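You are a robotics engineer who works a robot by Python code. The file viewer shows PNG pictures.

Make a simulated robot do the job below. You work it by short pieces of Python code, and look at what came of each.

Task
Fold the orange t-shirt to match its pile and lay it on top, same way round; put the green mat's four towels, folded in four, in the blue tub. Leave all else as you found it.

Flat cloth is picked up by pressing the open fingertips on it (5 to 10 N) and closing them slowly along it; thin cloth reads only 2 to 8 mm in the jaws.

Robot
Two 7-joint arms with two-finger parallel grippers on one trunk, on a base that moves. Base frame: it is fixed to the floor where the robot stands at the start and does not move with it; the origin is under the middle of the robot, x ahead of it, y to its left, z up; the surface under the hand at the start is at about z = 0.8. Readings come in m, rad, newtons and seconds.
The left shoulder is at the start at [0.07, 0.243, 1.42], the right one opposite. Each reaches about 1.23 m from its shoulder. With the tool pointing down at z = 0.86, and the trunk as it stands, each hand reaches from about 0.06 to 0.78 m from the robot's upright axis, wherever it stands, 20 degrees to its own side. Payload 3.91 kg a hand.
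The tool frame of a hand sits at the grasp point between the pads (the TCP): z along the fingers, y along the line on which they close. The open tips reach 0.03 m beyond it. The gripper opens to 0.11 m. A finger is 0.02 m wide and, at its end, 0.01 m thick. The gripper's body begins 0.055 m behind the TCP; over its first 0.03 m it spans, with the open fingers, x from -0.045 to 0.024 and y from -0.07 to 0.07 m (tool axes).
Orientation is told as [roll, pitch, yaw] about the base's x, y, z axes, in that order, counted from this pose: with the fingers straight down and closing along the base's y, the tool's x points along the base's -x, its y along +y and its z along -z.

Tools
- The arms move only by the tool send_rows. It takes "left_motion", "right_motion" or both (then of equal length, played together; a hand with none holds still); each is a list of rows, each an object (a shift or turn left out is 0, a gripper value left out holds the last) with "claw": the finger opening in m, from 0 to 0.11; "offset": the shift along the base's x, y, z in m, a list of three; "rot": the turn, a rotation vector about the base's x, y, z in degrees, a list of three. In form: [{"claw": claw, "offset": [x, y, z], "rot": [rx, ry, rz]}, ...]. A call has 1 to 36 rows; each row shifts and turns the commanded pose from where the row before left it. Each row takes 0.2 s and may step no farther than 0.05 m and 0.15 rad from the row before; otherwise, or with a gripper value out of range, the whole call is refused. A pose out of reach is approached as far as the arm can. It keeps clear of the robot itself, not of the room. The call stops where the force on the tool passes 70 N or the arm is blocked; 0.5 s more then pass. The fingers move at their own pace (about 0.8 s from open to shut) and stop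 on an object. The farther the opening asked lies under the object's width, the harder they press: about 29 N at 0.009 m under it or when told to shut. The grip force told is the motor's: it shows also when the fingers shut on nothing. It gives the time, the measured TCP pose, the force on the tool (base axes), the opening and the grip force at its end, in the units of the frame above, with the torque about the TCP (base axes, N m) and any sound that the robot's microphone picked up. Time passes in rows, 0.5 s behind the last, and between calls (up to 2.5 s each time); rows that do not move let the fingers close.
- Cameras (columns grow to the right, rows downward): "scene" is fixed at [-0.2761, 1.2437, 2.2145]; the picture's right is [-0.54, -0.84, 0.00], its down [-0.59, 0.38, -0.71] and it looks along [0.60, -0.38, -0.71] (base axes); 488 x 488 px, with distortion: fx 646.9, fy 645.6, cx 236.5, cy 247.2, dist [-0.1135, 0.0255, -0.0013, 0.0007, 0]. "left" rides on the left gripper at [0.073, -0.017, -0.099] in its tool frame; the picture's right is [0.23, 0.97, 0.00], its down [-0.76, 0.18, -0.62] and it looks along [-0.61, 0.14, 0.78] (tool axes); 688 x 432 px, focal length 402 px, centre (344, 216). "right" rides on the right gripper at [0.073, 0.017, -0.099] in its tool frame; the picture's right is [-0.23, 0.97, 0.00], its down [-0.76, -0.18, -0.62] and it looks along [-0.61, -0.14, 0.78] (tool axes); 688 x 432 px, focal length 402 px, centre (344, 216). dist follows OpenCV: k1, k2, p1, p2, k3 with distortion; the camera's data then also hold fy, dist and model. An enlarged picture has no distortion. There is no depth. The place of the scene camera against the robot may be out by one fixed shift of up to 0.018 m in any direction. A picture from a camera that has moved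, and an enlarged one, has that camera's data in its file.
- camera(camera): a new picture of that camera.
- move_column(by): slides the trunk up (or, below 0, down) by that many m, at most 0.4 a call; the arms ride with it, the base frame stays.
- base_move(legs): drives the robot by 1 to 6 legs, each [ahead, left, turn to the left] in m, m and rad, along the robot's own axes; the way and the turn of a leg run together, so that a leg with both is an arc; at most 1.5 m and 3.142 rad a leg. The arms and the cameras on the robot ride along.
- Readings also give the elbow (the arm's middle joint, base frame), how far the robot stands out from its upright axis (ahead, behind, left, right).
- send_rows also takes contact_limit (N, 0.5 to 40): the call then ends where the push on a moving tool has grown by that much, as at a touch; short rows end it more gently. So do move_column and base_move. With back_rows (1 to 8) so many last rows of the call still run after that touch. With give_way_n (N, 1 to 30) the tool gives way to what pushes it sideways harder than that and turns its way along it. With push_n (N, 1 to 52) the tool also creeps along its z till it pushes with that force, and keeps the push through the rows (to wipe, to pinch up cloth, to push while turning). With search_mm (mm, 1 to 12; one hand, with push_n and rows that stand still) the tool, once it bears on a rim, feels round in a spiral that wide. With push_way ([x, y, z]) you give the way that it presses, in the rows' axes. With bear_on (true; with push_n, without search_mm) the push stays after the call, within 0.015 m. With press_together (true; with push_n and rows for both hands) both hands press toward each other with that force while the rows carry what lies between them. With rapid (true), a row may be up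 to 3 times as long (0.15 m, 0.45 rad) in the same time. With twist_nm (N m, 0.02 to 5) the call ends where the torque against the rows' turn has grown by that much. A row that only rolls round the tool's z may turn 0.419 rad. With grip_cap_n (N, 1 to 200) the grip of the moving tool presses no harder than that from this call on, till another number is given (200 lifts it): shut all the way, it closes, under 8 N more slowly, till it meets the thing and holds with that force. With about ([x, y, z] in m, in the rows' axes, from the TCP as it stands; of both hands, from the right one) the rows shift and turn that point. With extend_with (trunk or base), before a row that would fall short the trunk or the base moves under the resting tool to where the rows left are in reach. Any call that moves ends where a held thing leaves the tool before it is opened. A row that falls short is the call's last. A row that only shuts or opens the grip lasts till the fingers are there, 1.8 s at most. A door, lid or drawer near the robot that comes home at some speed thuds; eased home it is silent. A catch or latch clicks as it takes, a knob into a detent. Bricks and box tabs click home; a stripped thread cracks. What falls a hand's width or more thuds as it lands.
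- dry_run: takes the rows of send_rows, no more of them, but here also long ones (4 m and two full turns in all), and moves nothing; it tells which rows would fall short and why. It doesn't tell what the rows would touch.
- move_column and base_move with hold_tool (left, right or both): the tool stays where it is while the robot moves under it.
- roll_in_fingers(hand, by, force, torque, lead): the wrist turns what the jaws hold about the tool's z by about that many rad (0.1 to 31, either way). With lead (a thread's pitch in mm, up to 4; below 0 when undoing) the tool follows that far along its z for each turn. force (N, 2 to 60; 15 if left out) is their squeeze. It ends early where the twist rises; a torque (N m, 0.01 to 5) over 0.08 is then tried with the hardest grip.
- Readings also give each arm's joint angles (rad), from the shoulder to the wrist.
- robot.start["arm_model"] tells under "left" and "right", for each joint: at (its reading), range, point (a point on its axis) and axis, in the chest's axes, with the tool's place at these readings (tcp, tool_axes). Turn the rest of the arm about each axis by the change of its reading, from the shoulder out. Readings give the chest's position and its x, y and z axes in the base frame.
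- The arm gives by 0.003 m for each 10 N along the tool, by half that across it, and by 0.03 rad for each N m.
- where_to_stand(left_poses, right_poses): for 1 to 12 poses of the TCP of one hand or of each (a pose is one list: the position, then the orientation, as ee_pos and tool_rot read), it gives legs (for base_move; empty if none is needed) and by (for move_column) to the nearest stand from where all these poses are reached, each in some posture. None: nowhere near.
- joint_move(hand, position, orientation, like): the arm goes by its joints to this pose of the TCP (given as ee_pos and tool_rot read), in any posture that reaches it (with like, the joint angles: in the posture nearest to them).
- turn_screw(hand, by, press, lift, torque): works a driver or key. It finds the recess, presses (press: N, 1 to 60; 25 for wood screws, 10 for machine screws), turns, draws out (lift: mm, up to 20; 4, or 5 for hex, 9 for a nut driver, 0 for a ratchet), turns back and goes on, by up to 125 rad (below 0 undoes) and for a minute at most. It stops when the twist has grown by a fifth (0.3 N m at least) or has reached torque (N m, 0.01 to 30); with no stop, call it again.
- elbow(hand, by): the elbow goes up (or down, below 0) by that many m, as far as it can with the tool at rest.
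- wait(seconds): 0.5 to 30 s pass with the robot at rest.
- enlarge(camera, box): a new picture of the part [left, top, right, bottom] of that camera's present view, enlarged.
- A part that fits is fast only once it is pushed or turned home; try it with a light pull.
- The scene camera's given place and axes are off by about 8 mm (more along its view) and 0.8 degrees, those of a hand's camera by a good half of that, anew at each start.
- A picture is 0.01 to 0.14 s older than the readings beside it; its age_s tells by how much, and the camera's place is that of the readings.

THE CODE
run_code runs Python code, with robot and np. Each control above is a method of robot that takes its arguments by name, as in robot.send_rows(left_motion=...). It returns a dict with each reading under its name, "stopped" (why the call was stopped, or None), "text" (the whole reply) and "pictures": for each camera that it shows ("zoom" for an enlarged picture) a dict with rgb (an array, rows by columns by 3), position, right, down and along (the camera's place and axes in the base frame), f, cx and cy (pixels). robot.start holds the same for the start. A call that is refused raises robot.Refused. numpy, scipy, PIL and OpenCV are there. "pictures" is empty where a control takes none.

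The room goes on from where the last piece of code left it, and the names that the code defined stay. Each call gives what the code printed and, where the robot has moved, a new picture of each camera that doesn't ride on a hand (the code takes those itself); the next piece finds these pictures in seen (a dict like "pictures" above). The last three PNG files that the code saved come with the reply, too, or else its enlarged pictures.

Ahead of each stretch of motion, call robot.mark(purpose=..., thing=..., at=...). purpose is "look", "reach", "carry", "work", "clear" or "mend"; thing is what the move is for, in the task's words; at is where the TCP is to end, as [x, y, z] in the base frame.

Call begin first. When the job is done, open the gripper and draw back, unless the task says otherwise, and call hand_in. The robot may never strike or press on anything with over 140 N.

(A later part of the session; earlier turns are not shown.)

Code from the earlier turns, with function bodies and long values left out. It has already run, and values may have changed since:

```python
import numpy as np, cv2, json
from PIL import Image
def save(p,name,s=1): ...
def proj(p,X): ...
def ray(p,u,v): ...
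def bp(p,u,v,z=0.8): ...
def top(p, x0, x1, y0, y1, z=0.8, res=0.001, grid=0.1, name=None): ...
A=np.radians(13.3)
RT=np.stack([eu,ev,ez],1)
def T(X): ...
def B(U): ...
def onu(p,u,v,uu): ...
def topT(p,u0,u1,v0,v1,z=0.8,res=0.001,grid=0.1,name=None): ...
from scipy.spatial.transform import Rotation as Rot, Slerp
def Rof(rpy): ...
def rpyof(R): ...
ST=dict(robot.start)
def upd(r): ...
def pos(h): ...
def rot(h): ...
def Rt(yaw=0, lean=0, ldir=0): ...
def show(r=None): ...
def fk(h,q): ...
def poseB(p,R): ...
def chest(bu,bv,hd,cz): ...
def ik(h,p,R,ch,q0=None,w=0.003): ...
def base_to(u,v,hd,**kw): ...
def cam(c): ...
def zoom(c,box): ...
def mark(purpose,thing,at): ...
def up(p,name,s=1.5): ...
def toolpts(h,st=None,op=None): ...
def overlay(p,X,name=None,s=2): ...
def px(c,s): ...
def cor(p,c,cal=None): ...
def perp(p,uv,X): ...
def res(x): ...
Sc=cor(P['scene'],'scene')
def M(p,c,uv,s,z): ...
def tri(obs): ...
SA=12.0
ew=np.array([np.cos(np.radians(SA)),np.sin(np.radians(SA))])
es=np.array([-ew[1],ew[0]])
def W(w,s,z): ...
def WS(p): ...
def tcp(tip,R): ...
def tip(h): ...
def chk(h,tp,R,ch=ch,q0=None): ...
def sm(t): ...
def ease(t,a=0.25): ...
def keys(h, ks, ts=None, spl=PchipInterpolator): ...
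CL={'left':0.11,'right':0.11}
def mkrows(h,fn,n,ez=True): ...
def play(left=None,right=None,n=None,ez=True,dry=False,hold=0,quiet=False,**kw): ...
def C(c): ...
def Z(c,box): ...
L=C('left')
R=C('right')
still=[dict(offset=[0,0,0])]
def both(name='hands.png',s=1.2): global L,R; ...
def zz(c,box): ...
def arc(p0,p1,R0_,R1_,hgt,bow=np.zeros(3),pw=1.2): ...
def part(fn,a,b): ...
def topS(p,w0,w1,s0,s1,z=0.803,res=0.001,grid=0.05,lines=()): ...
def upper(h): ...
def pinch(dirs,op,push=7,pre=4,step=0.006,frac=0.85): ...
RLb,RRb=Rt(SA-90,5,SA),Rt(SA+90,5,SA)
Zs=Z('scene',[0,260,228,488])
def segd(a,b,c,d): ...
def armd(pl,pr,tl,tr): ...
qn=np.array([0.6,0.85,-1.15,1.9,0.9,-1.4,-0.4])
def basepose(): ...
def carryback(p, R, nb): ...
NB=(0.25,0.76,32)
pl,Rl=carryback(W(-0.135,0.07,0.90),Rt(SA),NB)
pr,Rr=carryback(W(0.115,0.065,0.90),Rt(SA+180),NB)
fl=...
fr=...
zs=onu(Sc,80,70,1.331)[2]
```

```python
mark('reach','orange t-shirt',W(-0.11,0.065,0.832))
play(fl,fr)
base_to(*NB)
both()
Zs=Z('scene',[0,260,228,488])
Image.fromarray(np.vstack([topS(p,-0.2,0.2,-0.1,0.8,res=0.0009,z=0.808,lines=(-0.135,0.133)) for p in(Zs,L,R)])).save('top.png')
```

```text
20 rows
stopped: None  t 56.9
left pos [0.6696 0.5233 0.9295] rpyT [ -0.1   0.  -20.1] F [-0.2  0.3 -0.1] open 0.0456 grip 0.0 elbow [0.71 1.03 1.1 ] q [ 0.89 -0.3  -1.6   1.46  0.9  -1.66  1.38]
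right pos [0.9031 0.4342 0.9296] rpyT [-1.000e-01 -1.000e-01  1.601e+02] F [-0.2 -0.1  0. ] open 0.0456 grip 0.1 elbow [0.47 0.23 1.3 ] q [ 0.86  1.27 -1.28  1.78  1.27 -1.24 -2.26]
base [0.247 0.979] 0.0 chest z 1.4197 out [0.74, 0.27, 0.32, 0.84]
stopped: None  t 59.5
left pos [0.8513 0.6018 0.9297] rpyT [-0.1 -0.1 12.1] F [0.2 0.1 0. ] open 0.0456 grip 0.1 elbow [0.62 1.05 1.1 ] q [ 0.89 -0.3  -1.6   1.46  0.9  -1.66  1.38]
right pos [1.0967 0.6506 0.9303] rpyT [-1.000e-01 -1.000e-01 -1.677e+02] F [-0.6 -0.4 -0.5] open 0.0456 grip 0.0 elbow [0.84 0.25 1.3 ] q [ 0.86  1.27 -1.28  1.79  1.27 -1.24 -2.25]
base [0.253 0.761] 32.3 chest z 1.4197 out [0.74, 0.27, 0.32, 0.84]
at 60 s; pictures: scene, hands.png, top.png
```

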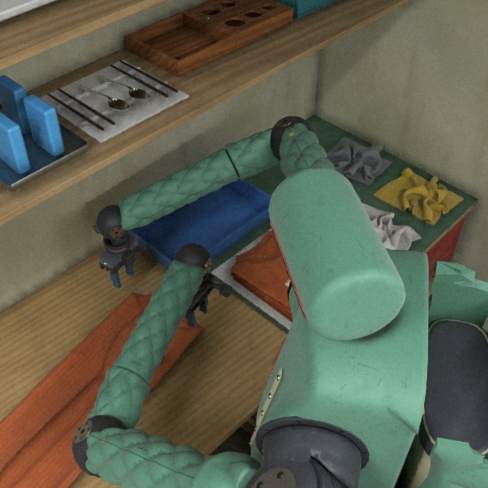

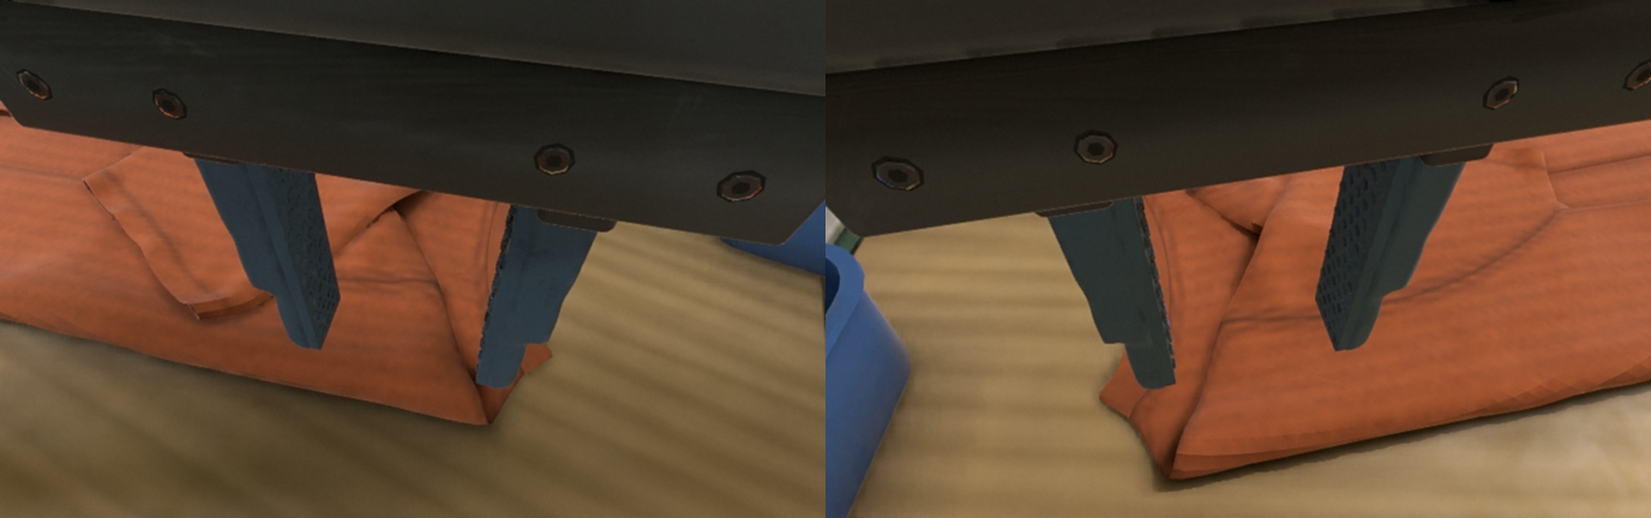

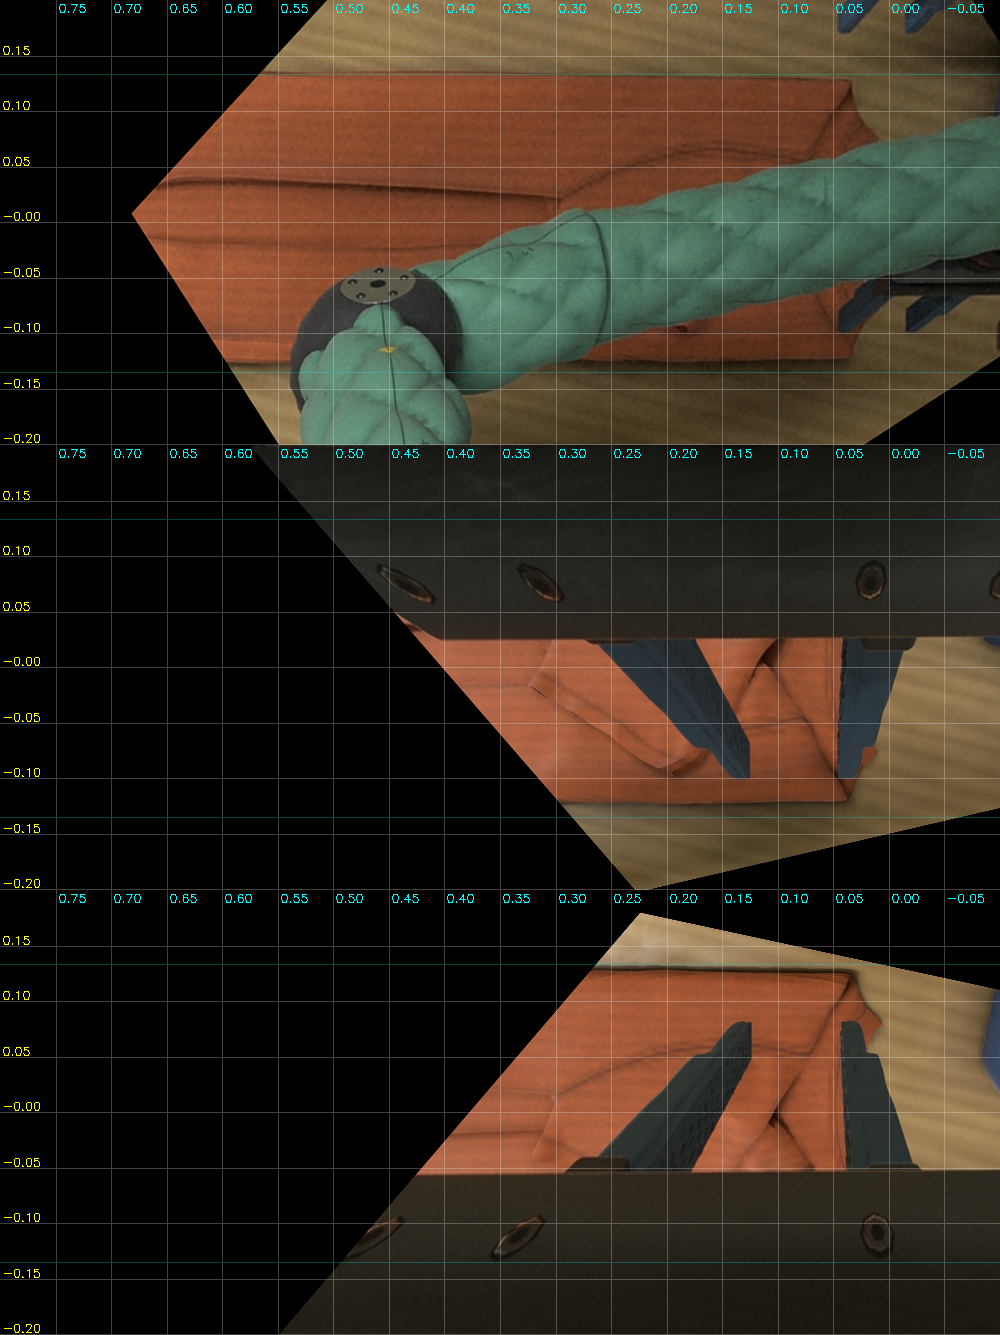

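```python
def curchest():
    c=T(ST['chest position']);Rc=RT.T@np.array(ST['chest axes']).T;return c,Rc
def shelfd(pts,t):
    Q=np.concatenate([np.linspace(a,b,10) for a,b in[(pts[1],pts[3]),(pts[3],pts[5]),(pts[5],t)]])
    return np.min(np.hypot(np.maximum(1.0-Q[:,0],0),np.maximum(1.383-Q[:,2],0))),Q[:,1].min()+0.485
def simul(fl,fr,n=8,ch=None,q=None):
    ch=ch or curchest();q=q or {h:np.array(ST[h+'_joint angles']) for h in('left','right')}
    for t in np.linspace(0,1,n+1):
        o={}
        for h,f in(('left',fl),('right',fr)):
            tp,Rr,_=f(t) if f else (tip(h),rot(h),0);p=tcp(tp,Rr);q[h],e,pts=ik(h,p,Rr,ch,q[h]);o[h]=(e,pts,p)
        print('%.2f'%t,' '.join('%s e%.3f q%s elb%s shelf%.2f rwall%.2f'%(h[0],o[h][0],q[h].round(1),o[h][1][3].round(2),*shelfd(o[h][1],o[h][2])) for h in o),'d%.2f'%armd(o['left'][1],o['right'][1],o['left'][2],o['right'][2]))
    return q
RN,RF=Rt(SA),Rt(SA+180)
aL=arc(W(-0.106,0.085,0.803),W(-0.106,0.635,0.83),RN,Rt(SA,42,SA+90),0.2)
aR=arc(W(0.112,0.085,0.803),W(0.112,0.635,0.83),RF,Rt(SA+180,38,SA+90),0.2)
simul(aL,aR)
mark('reach','orange t-shirt',W(-0.106,0.07,0.834))
play(keys('left',[(W(-0.108,0.071,0.84),RN),(W(-0.106,0.071,0.809),RN)],ts=[0.65,1]),keys('right',[(W(0.112,0.071,0.84),RF),(W(0.112,0.071,0.809),RF)],ts=[0.65,1]),n=5,quiet=True)
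mark('work','orange t-shirt',W(-0.106,0.088,0.834))
pinch({'left':es,'right':es},0.045,push=8)
print(WS(tip('left')),WS(tip('right')))
Image.fromarray(np.vstack([zz('left',[204,20,524,220]),zz('right',[164,20,484,220])])).save('z.png')
```

```text
0.00 l e0.000 q[ 0.8 -0.3 -1.6  1.3  0.9 -1.5  1.3] elb[0.61 1.04 1.08] shelf0.38 rwall1.10 r e0.000 q[ 0.8  1.2 -1.3  1.7  1.2 -1.1 -2.2] elb[0.86 0.28 1.24] shelf0.20 rwall0.76 d0.17
0.12 l e0.000 q[ 0.9 -0.2 -1.6  1.5  0.9 -1.5  1.3] elb[0.6  1.1  1.09] shelf0.33 rwall1.15 r e0.000 q[ 0.9  1.1 -1.3  1.8  1.2 -1.3 -2.1] elb[0.88 0.29 1.25] shelf0.18 rwall0.78 d0.18
0.25 l e0.000 q[ 0.9 -0.  -1.5  1.7  1.  -1.6  1.3] elb[0.58 1.18 1.1 ] shelf0.27 rwall1.21 r e0.000 q[ 1.   1.1 -1.3  1.8  1.2 -1.5 -2. ] elb[0.9  0.34 1.26] shelf0.16 rwall0.82 d0.19
0.38 l e0.000 q[ 0.9  0.1 -1.4  1.9  1.1 -1.6  1.2] elb[0.54 1.26 1.11] shelf0.25 rwall1.29 r e0.000 q[ 1.1  0.9 -1.3  1.8  1.2 -1.7 -1.9] elb[0.93 0.41 1.25] shelf0.15 rwall0.90 d0.20
0.50 l e0.000 q[ 0.9  0.3 -1.3  1.9  1.2 -1.5  1.1] elb[0.48 1.33 1.11] shelf0.26 rwall1.38 r e0.000 q[ 1.1  0.7 -1.3  1.7  1.2 -1.9 -1.8] elb[0.96 0.51 1.25] shelf0.14 rwall0.99 d0.21
0.62 l e0.000 q[ 0.9  0.5 -1.2  2.   1.3 -1.4  1. ] elb[0.4  1.38 1.11] shelf0.29 rwall1.47 r e0.000 q[ 1.2  0.5 -1.4  1.6  1.1 -1.9 -1.8] elb[0.96 0.61 1.23] shelf0.16 rwall1.07 d0.21
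0.75 l e0.000 q[ 0.8  0.6 -1.1  1.9  1.4 -1.3  0.7] elb[0.32 1.41 1.11] shelf0.34 rwall1.48 r e0.000 q[ 1.2  0.4 -1.5  1.4  1.1 -2.  -1.8] elb[0.93 0.71 1.21] shelf0.18 rwall1.07 d0.21
0.88 l e0.000 q[ 0.7  0.7 -1.1  1.8  1.5 -1.2  0.5] elb[0.27 1.41 1.09] shelf0.41 rwall1.48 r e0.000 q[ 1.1  0.2 -1.5  1.1  1.  -1.9 -1.9] elb[0.89 0.8  1.19] shelf0.22 rwall1.07 d0.21
1.00 l e0.000 q[ 0.6  0.7 -1.1  1.7  1.6 -1.2  0.3] elb[0.25 1.4  1.07] shelf0.47 rwall1.48 r e0.000 q[ 1.1 -0.  -1.6  0.8  1.  -1.9 -1.9] elb[0.83 0.88 1.18] shelf0.27 rwall1.07 d0.20
stopped: None  t 65.1
left pos [0.8745 0.6209 0.8336] rpyT [ 0.   0.4 12. ] F [ 0.1 -1.4  3.9] open 0.0 grip 0.2 elbow [0.62 1.05 1.1 ] q [ 0.9  -0.3  -1.72  1.29  0.94 -1.46  1.31]
right pos [1.0875 0.6667 0.8339] rpyT [   0.     0.3 -168. ] F [ 0.8 -2.2  7.9] open 0.0043 grip 29.3 elbow [0.85 0.28 1.25] q [ 0.78  1.17 -1.31  1.68  1.19 -1.13 -2.23]
base [0.253 0.761] 32.3 chest z 1.4203 out [0.74, 0.27, 0.32, 0.82]
[-0.10669994  0.08681456] [0.1115842  0.08733276]
at 65 s; pictures: scene, z.png
```

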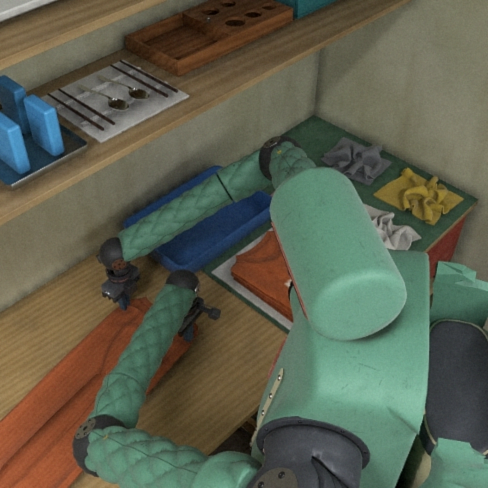

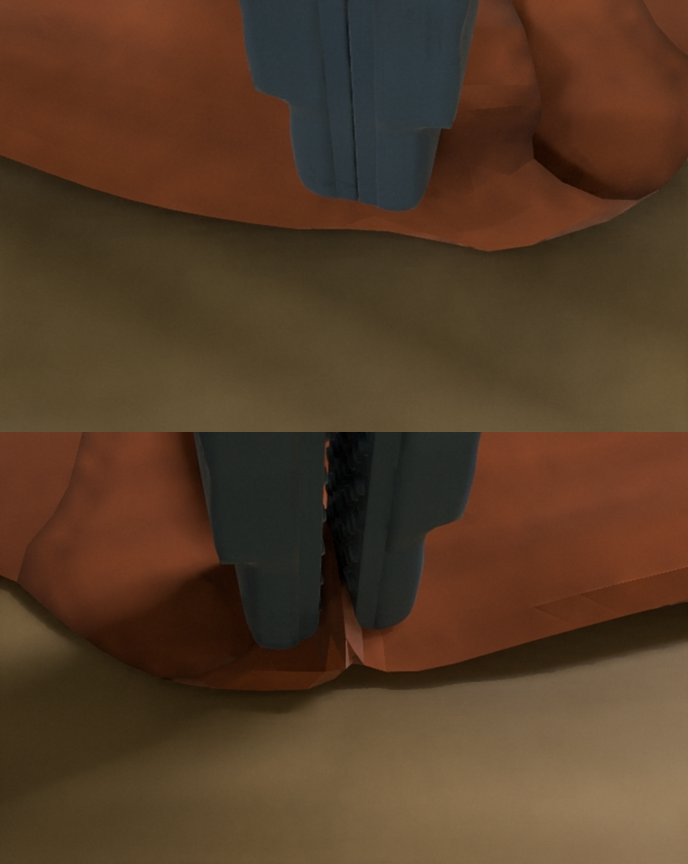

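```python
both()
save(Z('scene',[95,270,225,400]),'z.png',2)
print(ST['left_moment'],ST['right_moment'],ST['text'][:900])
```

```text
[-0.03, 0.0, 0.01] [-0.01, 0.0, 0.03] time: 65.1
left_ee_pos: [0.7082, 0.8054, 0.8336]
left_tool_rot: [0.0, 0.007, 0.442]
left_contact_force: [0.4, -1.3, 3.9]
left_moment: [-0.03, 0.0, 0.01]
left_opening: 0.0
left_grasp_force: 0.2
left_joint angles: [0.902, -0.297, -1.717, 1.29, 0.937, -1.464, 1.314]
left_elbow: [0.359, 1.165, 1.103]
right_ee_pos: [0.905, 0.899, 0.8339]
right_tool_rot: [0.0, 0.005, -2.7]
right_contact_force: [1.3, -2.0, 7.9]
right_moment: [-0.01, 0.0, 0.03]
right_opening: 0.0043
right_grasp_force: 29.3
right_joint angles: [0.778, 1.169, -1.311, 1.681, 1.189, -1.133, -2.227]
right_elbow: [0.762, 0.469, 1.254]
left joints allow a turn about the tool's z of: [2.443, -0.873]
right joints allow a turn about the tool's z of: [5.585, -0.698]
trunk travel left (down, up): [-0.865, 0.075]
robot x, y, heading: [0.0707, 0.7991, 0.796]
stands out: [0.74, 0.27, 0.32, 0.82]
chest position: [0.0828, 0.7997, 1.4203]
chest a
at 65 s; pictures: hands.png, z.png
```

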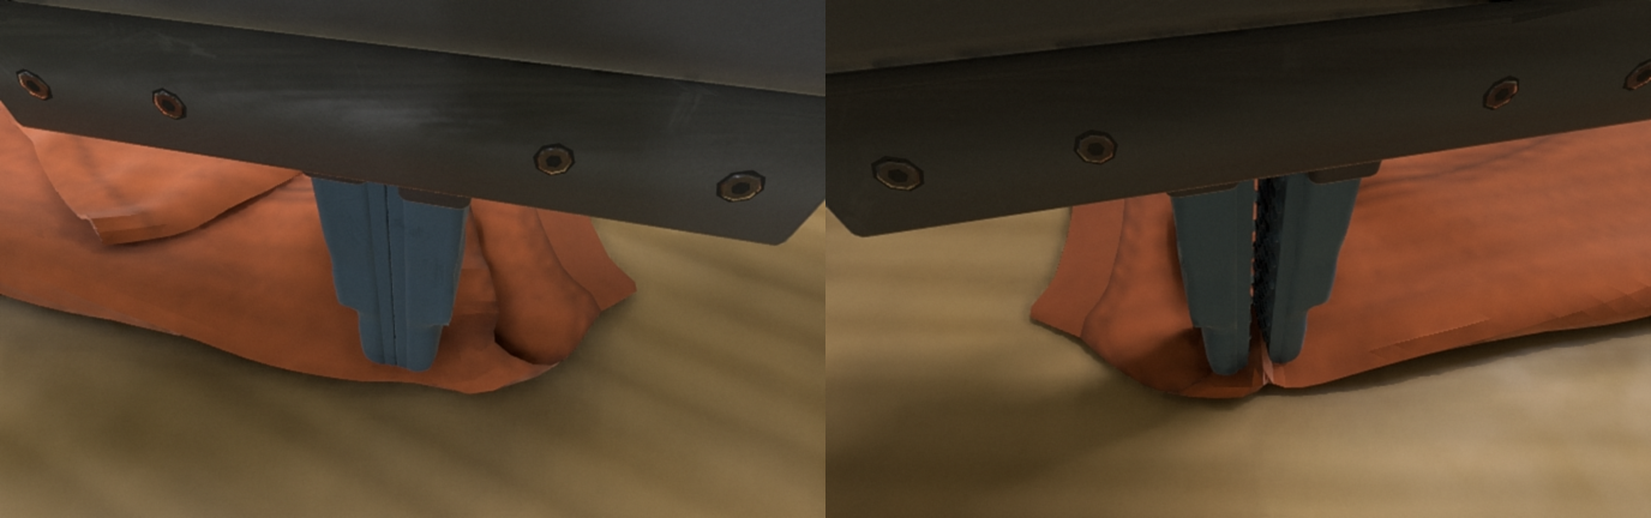

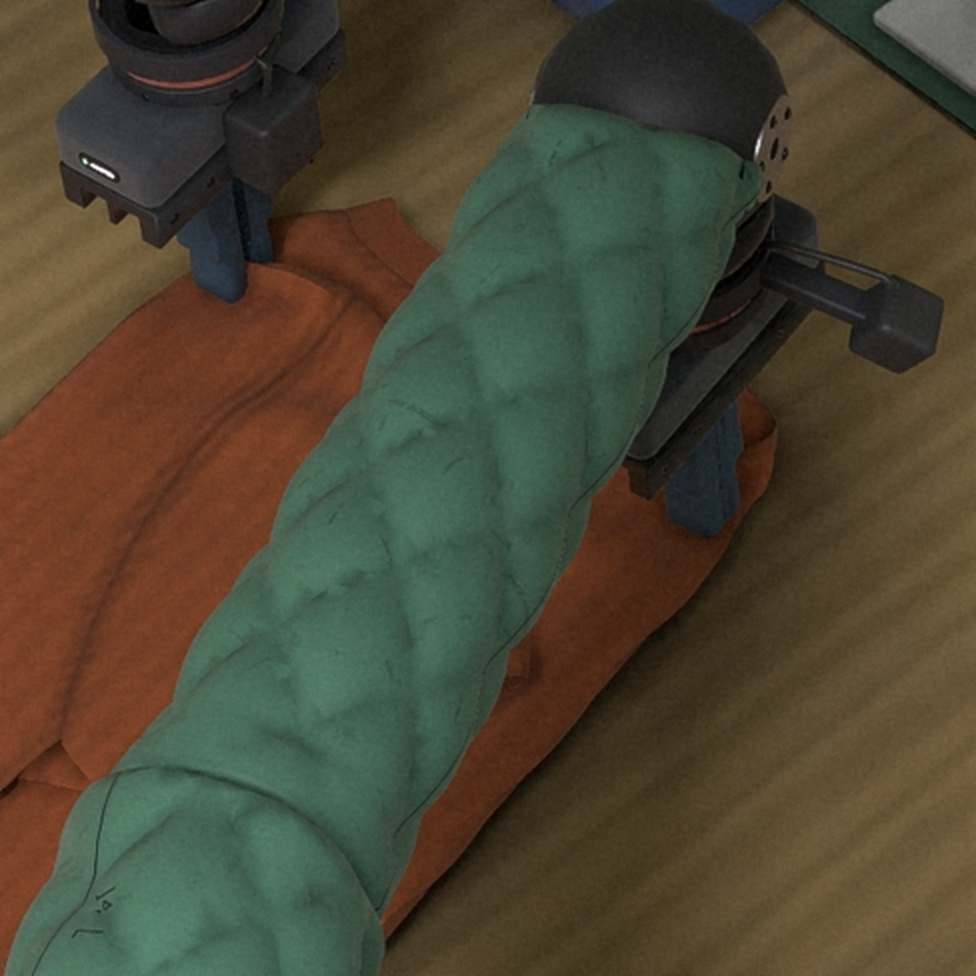

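```python
def mom(h):
    R_=rot(h);m=T(ST[h+'_moment']);F=T(ST[h+'_contact_force']);mt=R_.T@m;Ft=R_.T@F
    mt=mt-np.cross([0,0,0.03],Ft)
    print(h,'F tool',Ft.round(1),'centre of pressure (tool x,y)',np.round([-mt[1]/Ft[2],mt[0]/Ft[2]],4),'tip',tip(h).round(4),'y axis',R_[:,1].round(2))
def press(hands,f=9,n=6):
    r=robot.send_rows(push_n=f,**{h+'_motion':still*n for h in hands});upd(r)
    for h in hands:mom(h)
    return r
mark('mend','orange t-shirt',W(-0.098,0.082,0.834))
play(keys('left',[(W(-0.105,0.087,0.822),RN,0.0),(W(-0.098,0.083,0.822),RN,0.06),(W(-0.098,0.083,0.808),RN,0.06)],ts=[0.25,0.7,1]),None,n=7,ez=False,quiet=True)
press(['left'],10)
Image.fromarray(np.vstack([zz('left',[164,20,524,246]),zz('right',[244,70,404,170])])).save('z.png')
```

```text
left F tool [ 0.6  1.4 -9.8] centre of pressure (tool x,y) [0.0034 0.0208] tip [0.8836 0.62   0.8028] y axis [-0.21  0.98  0.01]
at 68 s; pictures: scene, z.png
```

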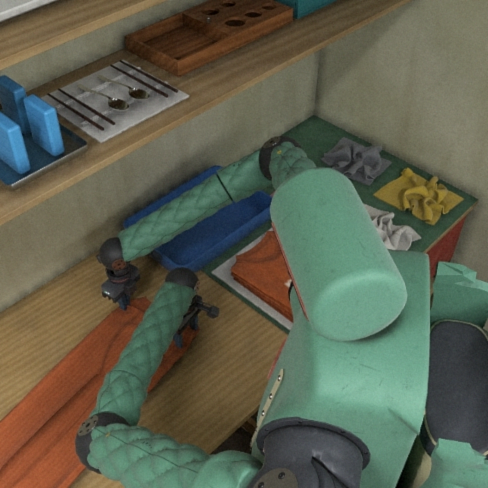

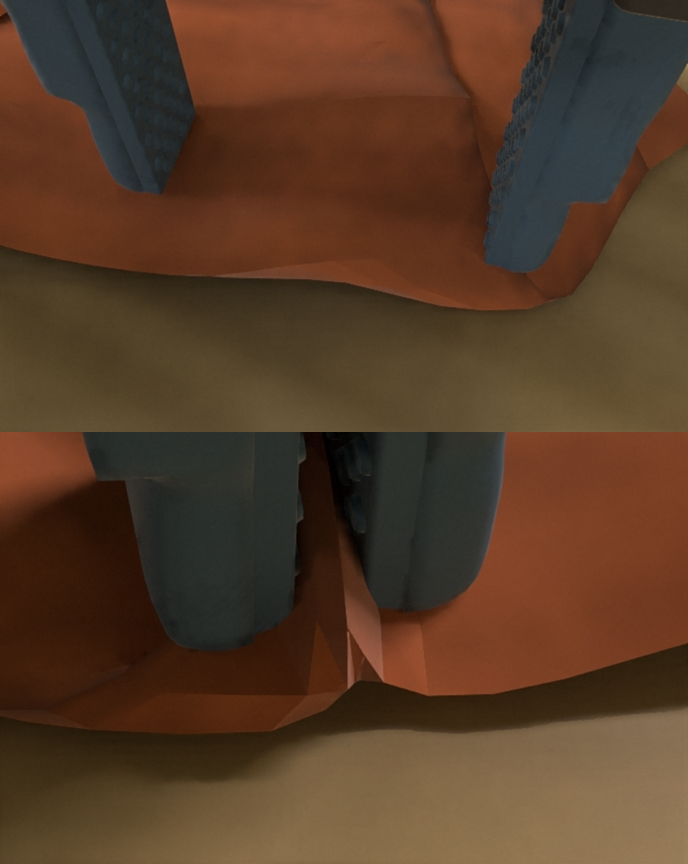

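```python
def pinch(dirs,op,push=9,pre=2,step=0.006,frac=0.85,tilt=None):
    cs=list(np.arange(op-step,0.0059,-step))+[0.0]
    rows={}
    for h,d in dirs.items():
        rr=[dict(offset=[0,0,0]) for _ in range(pre)];c0=op;prev=0
        if tilt and h in tilt: rr[0]['rot']=[float(a) for a in B(tilt[h])]
        for c in cs:
            rr.append(dict(claw=float(round(c,4)),offset=[float(a) for a in B([d[0]*prev,d[1]*prev,0])]))
            prev=frac*(c0-max(c,0.004))/2;c0=max(c,0.004)
        rr.append(dict(offset=[float(a) for a in B([d[0]*prev,d[1]*prev,0])]))
        rows[h+'_motion']=rr+[dict(offset=[0,0,0])];CL[h]=0.0
    r=robot.send_rows(push_n=push,**rows);show(r);return r
pinch({'left':es},0.06,push=10,pre=3,frac=0.6,tilt={'left':np.r_[ew*0.5,0]})
print(WS(tip('left')))
Image.fromarray(np.vstack([zz('left',[204,20,524,220]),C('left')['rgb'][::-1,::-1]])).save('z.png')
```

```text
stopped: None  t 71.9
left pos [0.8803 0.6346 0.8335] rpyT [ 0.3 -0.3 12. ] F [ 0.6 -2.5 10.4] open 0.007 grip 24.3 elbow [0.62 1.06 1.1 ] q [ 0.9  -0.28 -1.7   1.3   0.92 -1.47  1.3 ]
right pos [1.0875 0.667  0.8339] rpyT [-1.00e-01  3.00e-01 -1.68e+02] F [ 0.6 -1.5  7.5] open 0.0043 grip 29.1 elbow [0.85 0.28 1.25] q [ 0.78  1.17 -1.31  1.68  1.19 -1.13 -2.23]
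base [0.253 0.761] 32.3 chest z 1.4203 out [0.74, 0.27, 0.32, 0.82]
[-0.09779764  0.09918634]
at 72 s; pictures: scene, z.png
```

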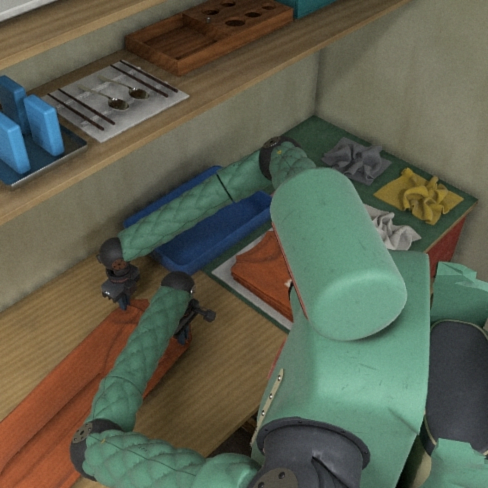

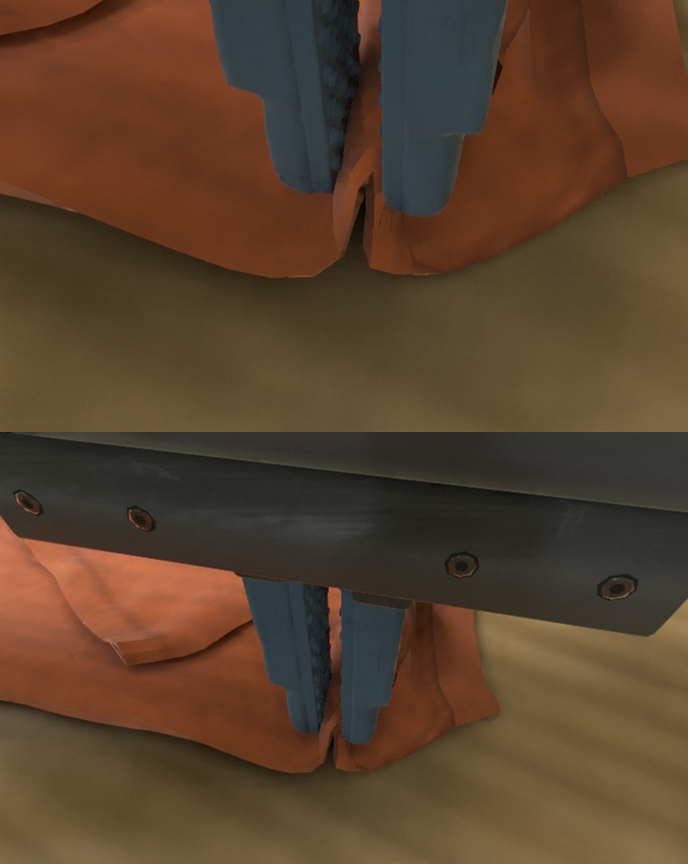

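```python
aL=arc(tip('left'),W(-0.098,0.622,0.832),rot('left'),Rt(SA,42,SA+90),0.205)
aR=arc(tip('right'),W(0.112,0.633,0.832),rot('right'),Rt(SA+180,38,SA+90),0.21)
play(aL,aR,n=22,dry=True)
mark('work','orange t-shirt',tcp(*aL(1)[:2]))
play(part(aL,0,0.45),part(aR,0,0.45),n=12)
both()
save(Z('scene',[0,220,268,488]),'z.png',2)
```

```text
23 every row is in reach
12 rows
stopped: None  t 75.3
left pos [0.8305 0.8671 1.0419] rpyT [-18.5   0.   12.1] F [ 0.6 -0.2 -0.3] open 0.0063 grip 22.6 elbow [0.52 1.32 1.14] q [ 1.01  0.23 -1.39  1.92  1.16 -1.48  1.23]
right pos [1.037  0.907  1.0492] rpyT [ 1.730e+01 -1.000e-01 -1.678e+02] F [-0.5 -0.3 -0.4] open 0.0041 grip 28.6 elbow [0.94 0.46 1.26] q [ 1.11  0.84 -1.3   1.8   1.16 -1.85 -1.87]
base [0.253 0.762] 32.3 chest z 1.4207 out [0.84, 0.27, 0.4, 0.72]
at 76 s; pictures: scene, hands.png, z.png
```

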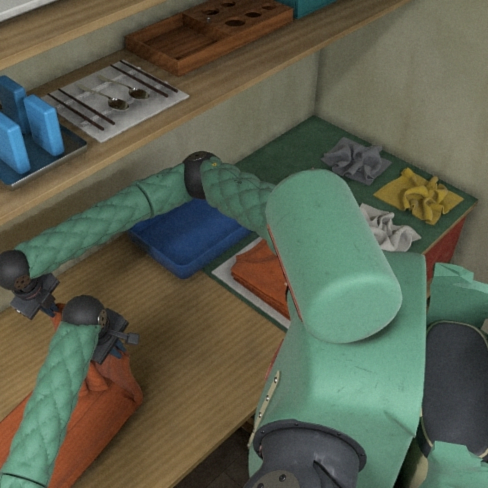

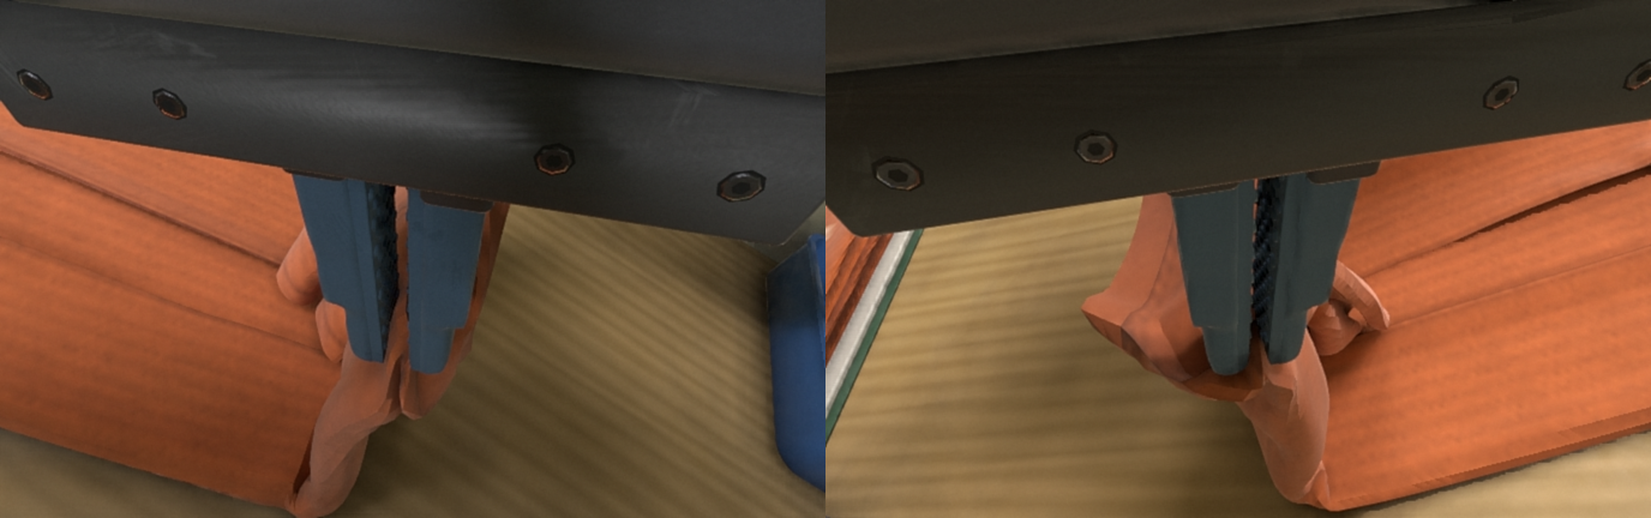

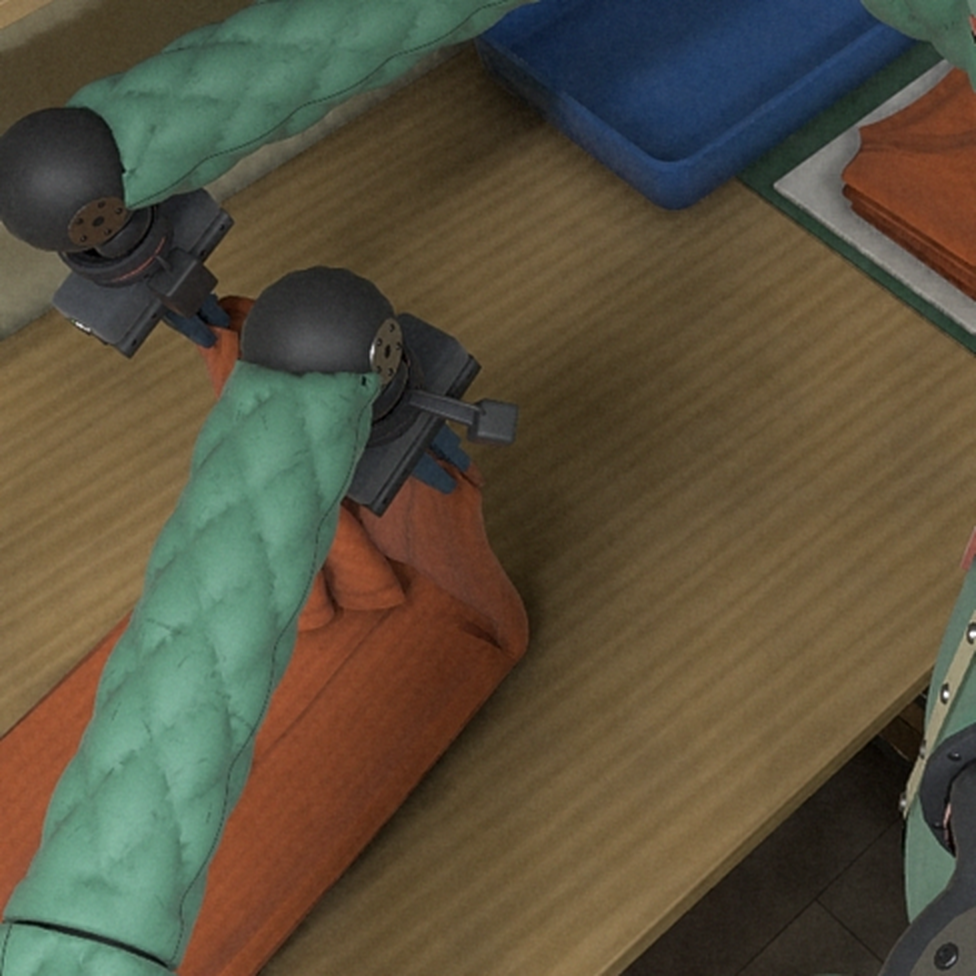

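```python
play(part(aL,0.45,1),part(aR,0.45,1),n=13)
both()
Zs=Z('scene',[0,290,198,488]);save(Zs,'z.png',2)
Image.fromarray(np.vstack([topS(p,-0.2,0.2,0.25,0.85,res=0.0009,z=0.812,lines=(-0.135,0.133)) for p in(Zs,L,R)])).save('top.png')
```

```text
13 rows
stopped: None  t 79.1
left pos [0.7665 1.1655 0.8547] rpyT [-41.9  -0.1  12.2] F [ 1.  -0.1  0.4] open 0.0061 grip 22.4 elbow [0.26 1.43 1.09] q [ 0.7   0.69 -1.19  1.7   1.58 -1.09  0.35]
right pos [0.9706 1.2183 0.8557] rpyT [  37.9    0.3 -168.2] F [-0.4 -0.1  0.3] open 0.0041 grip 29.5 elbow [0.86 0.87 1.21] q [ 1.19  0.04 -1.76  0.88  1.19 -1.8  -1.86]
base [0.253 0.761] 32.3 chest z 1.4205 out [0.97, 0.27, 0.66, 0.32]
at 80 s; pictures: scene, hands.png, z.png, top.png
```

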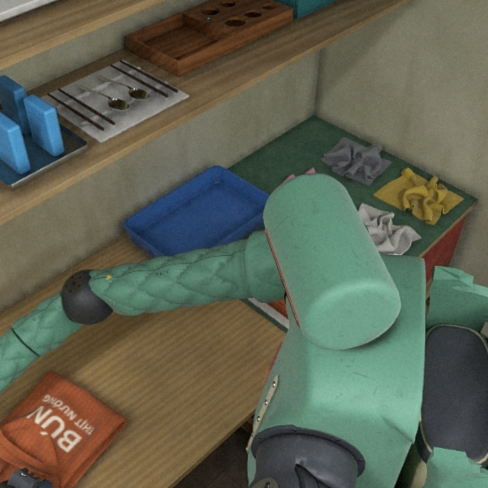

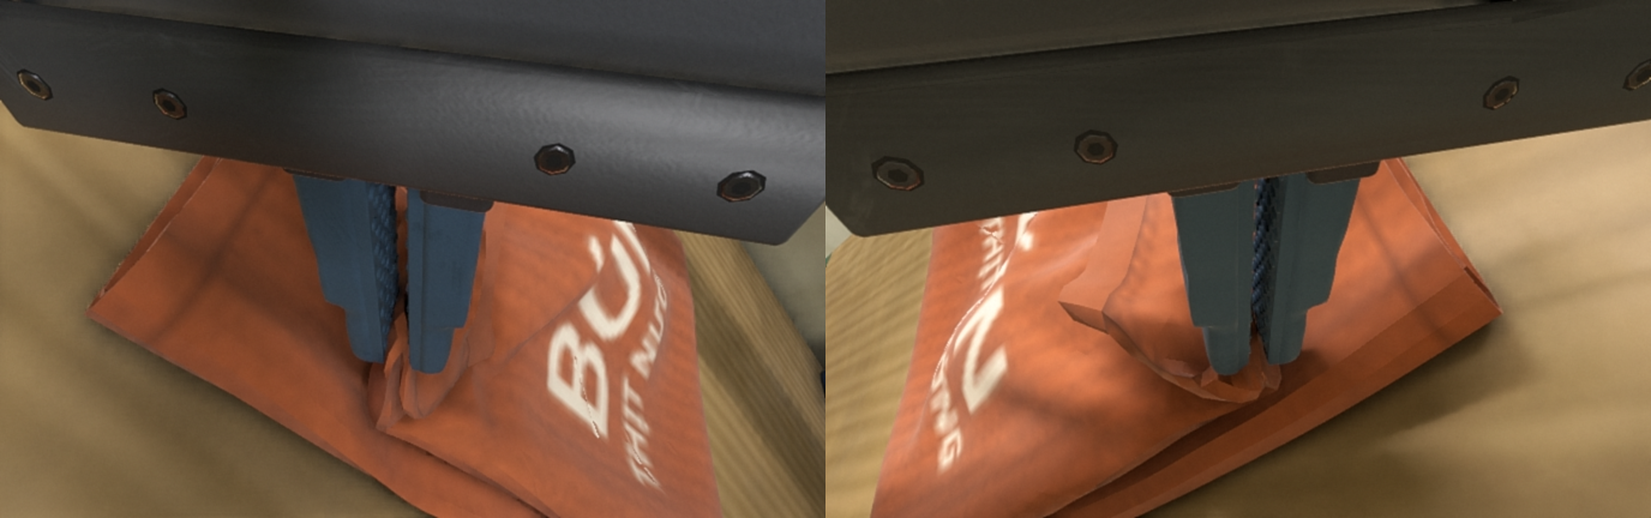

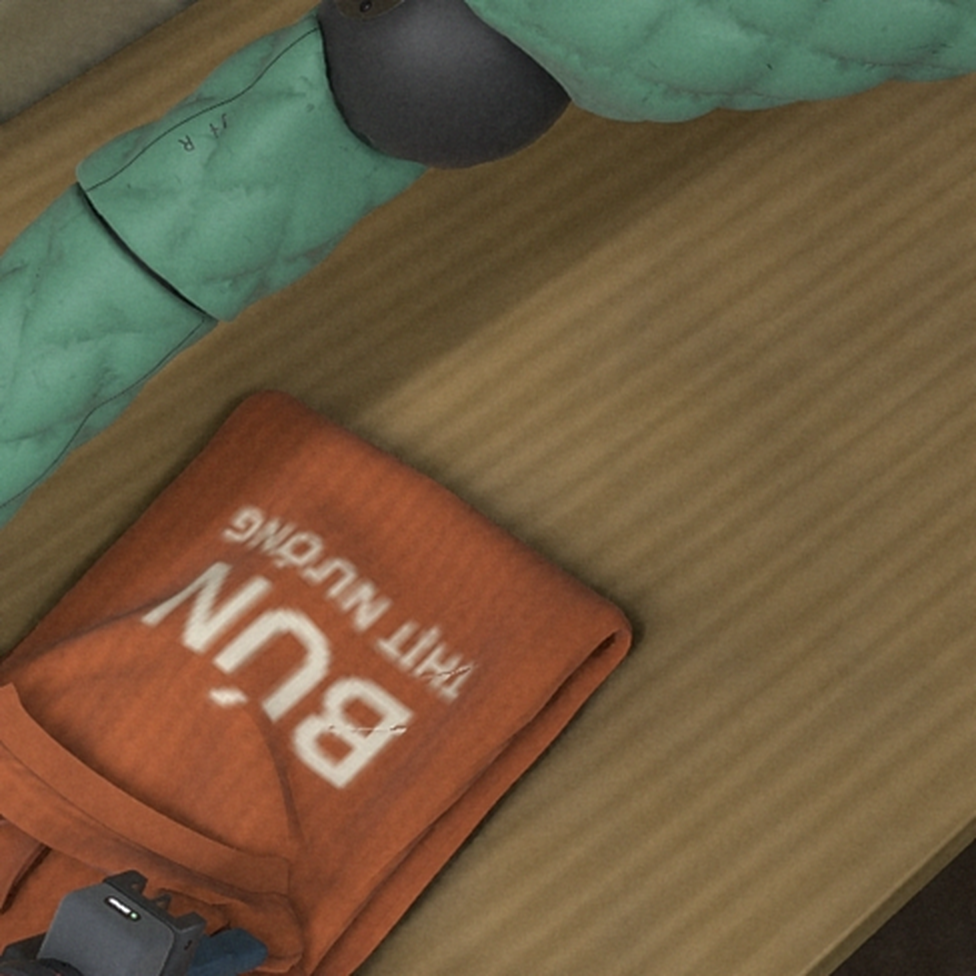

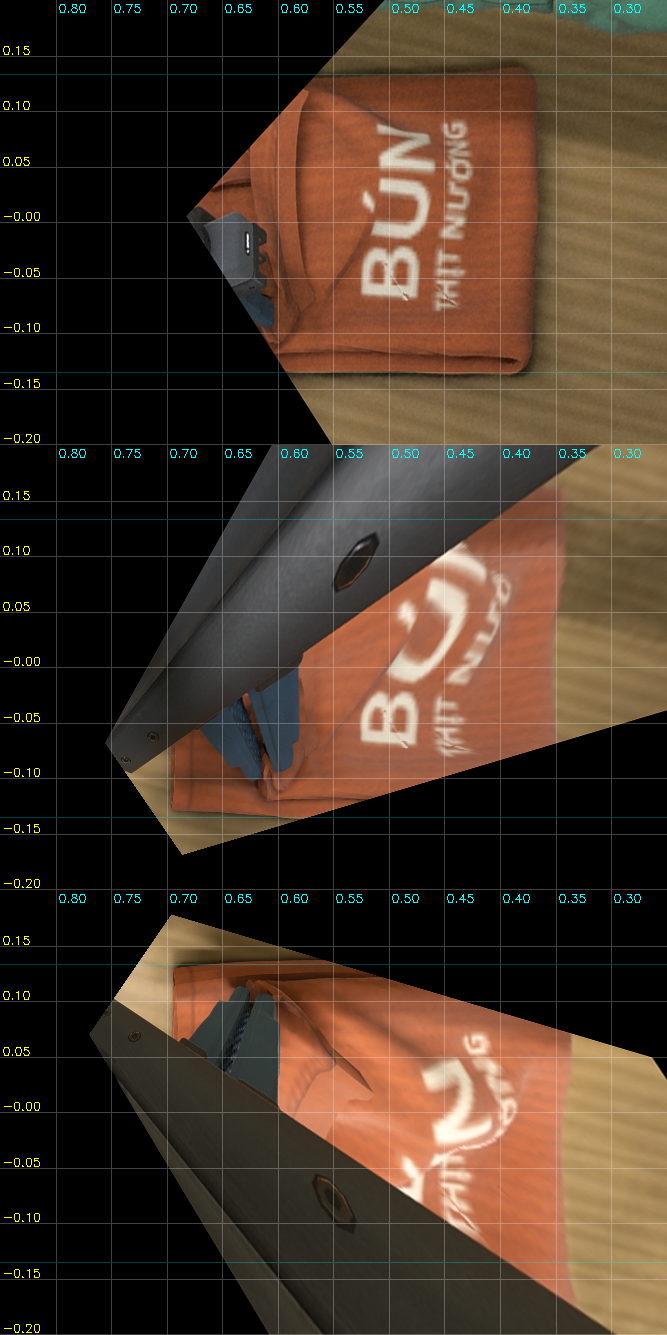

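```python
mark('clear','orange t-shirt',pos('left')+upper('left')*0.028)
play(keys('left',[(tip('left')+upper('left')*0.027,None,0.06)]),keys('right',[(tip('right')+upper('right')*0.028,None,0.06)]),n=3,ez=False)
both()
Zs=Z('scene',[0,358,130,488]);save(Zs,'z.png',2)
Image.fromarray(np.hstack([topS(p,-0.16,0.16,0.35,0.75,res=0.0008,z=0.825) for p in(Zs,L,R)])).save('top.png')
```

```text
3 rows
stopped: None  t 81.3
left pos [0.7706 1.1458 0.8729] rpyT [-42.1  -0.1  12.2] F [ 0.2 -0.  -0.2] open 0.0604 grip 0.0 elbow [0.27 1.43 1.1 ] q [ 0.71  0.68 -1.19  1.73  1.56 -1.09  0.41]
right pos [0.9748 1.197  0.8729] rpyT [  38.     0.3 -168.1] F [-0.1 -0.1 -0.1] open 0.0597 grip 0.1 elbow [0.88 0.84 1.22] q [ 1.21  0.11 -1.75  0.98  1.19 -1.83 -1.82]
base [0.253 0.761] 32.3 chest z 1.4205 out [0.96, 0.27, 0.65, 0.35]
at 82 s; pictures: scene, hands.png, z.png, top.png
```

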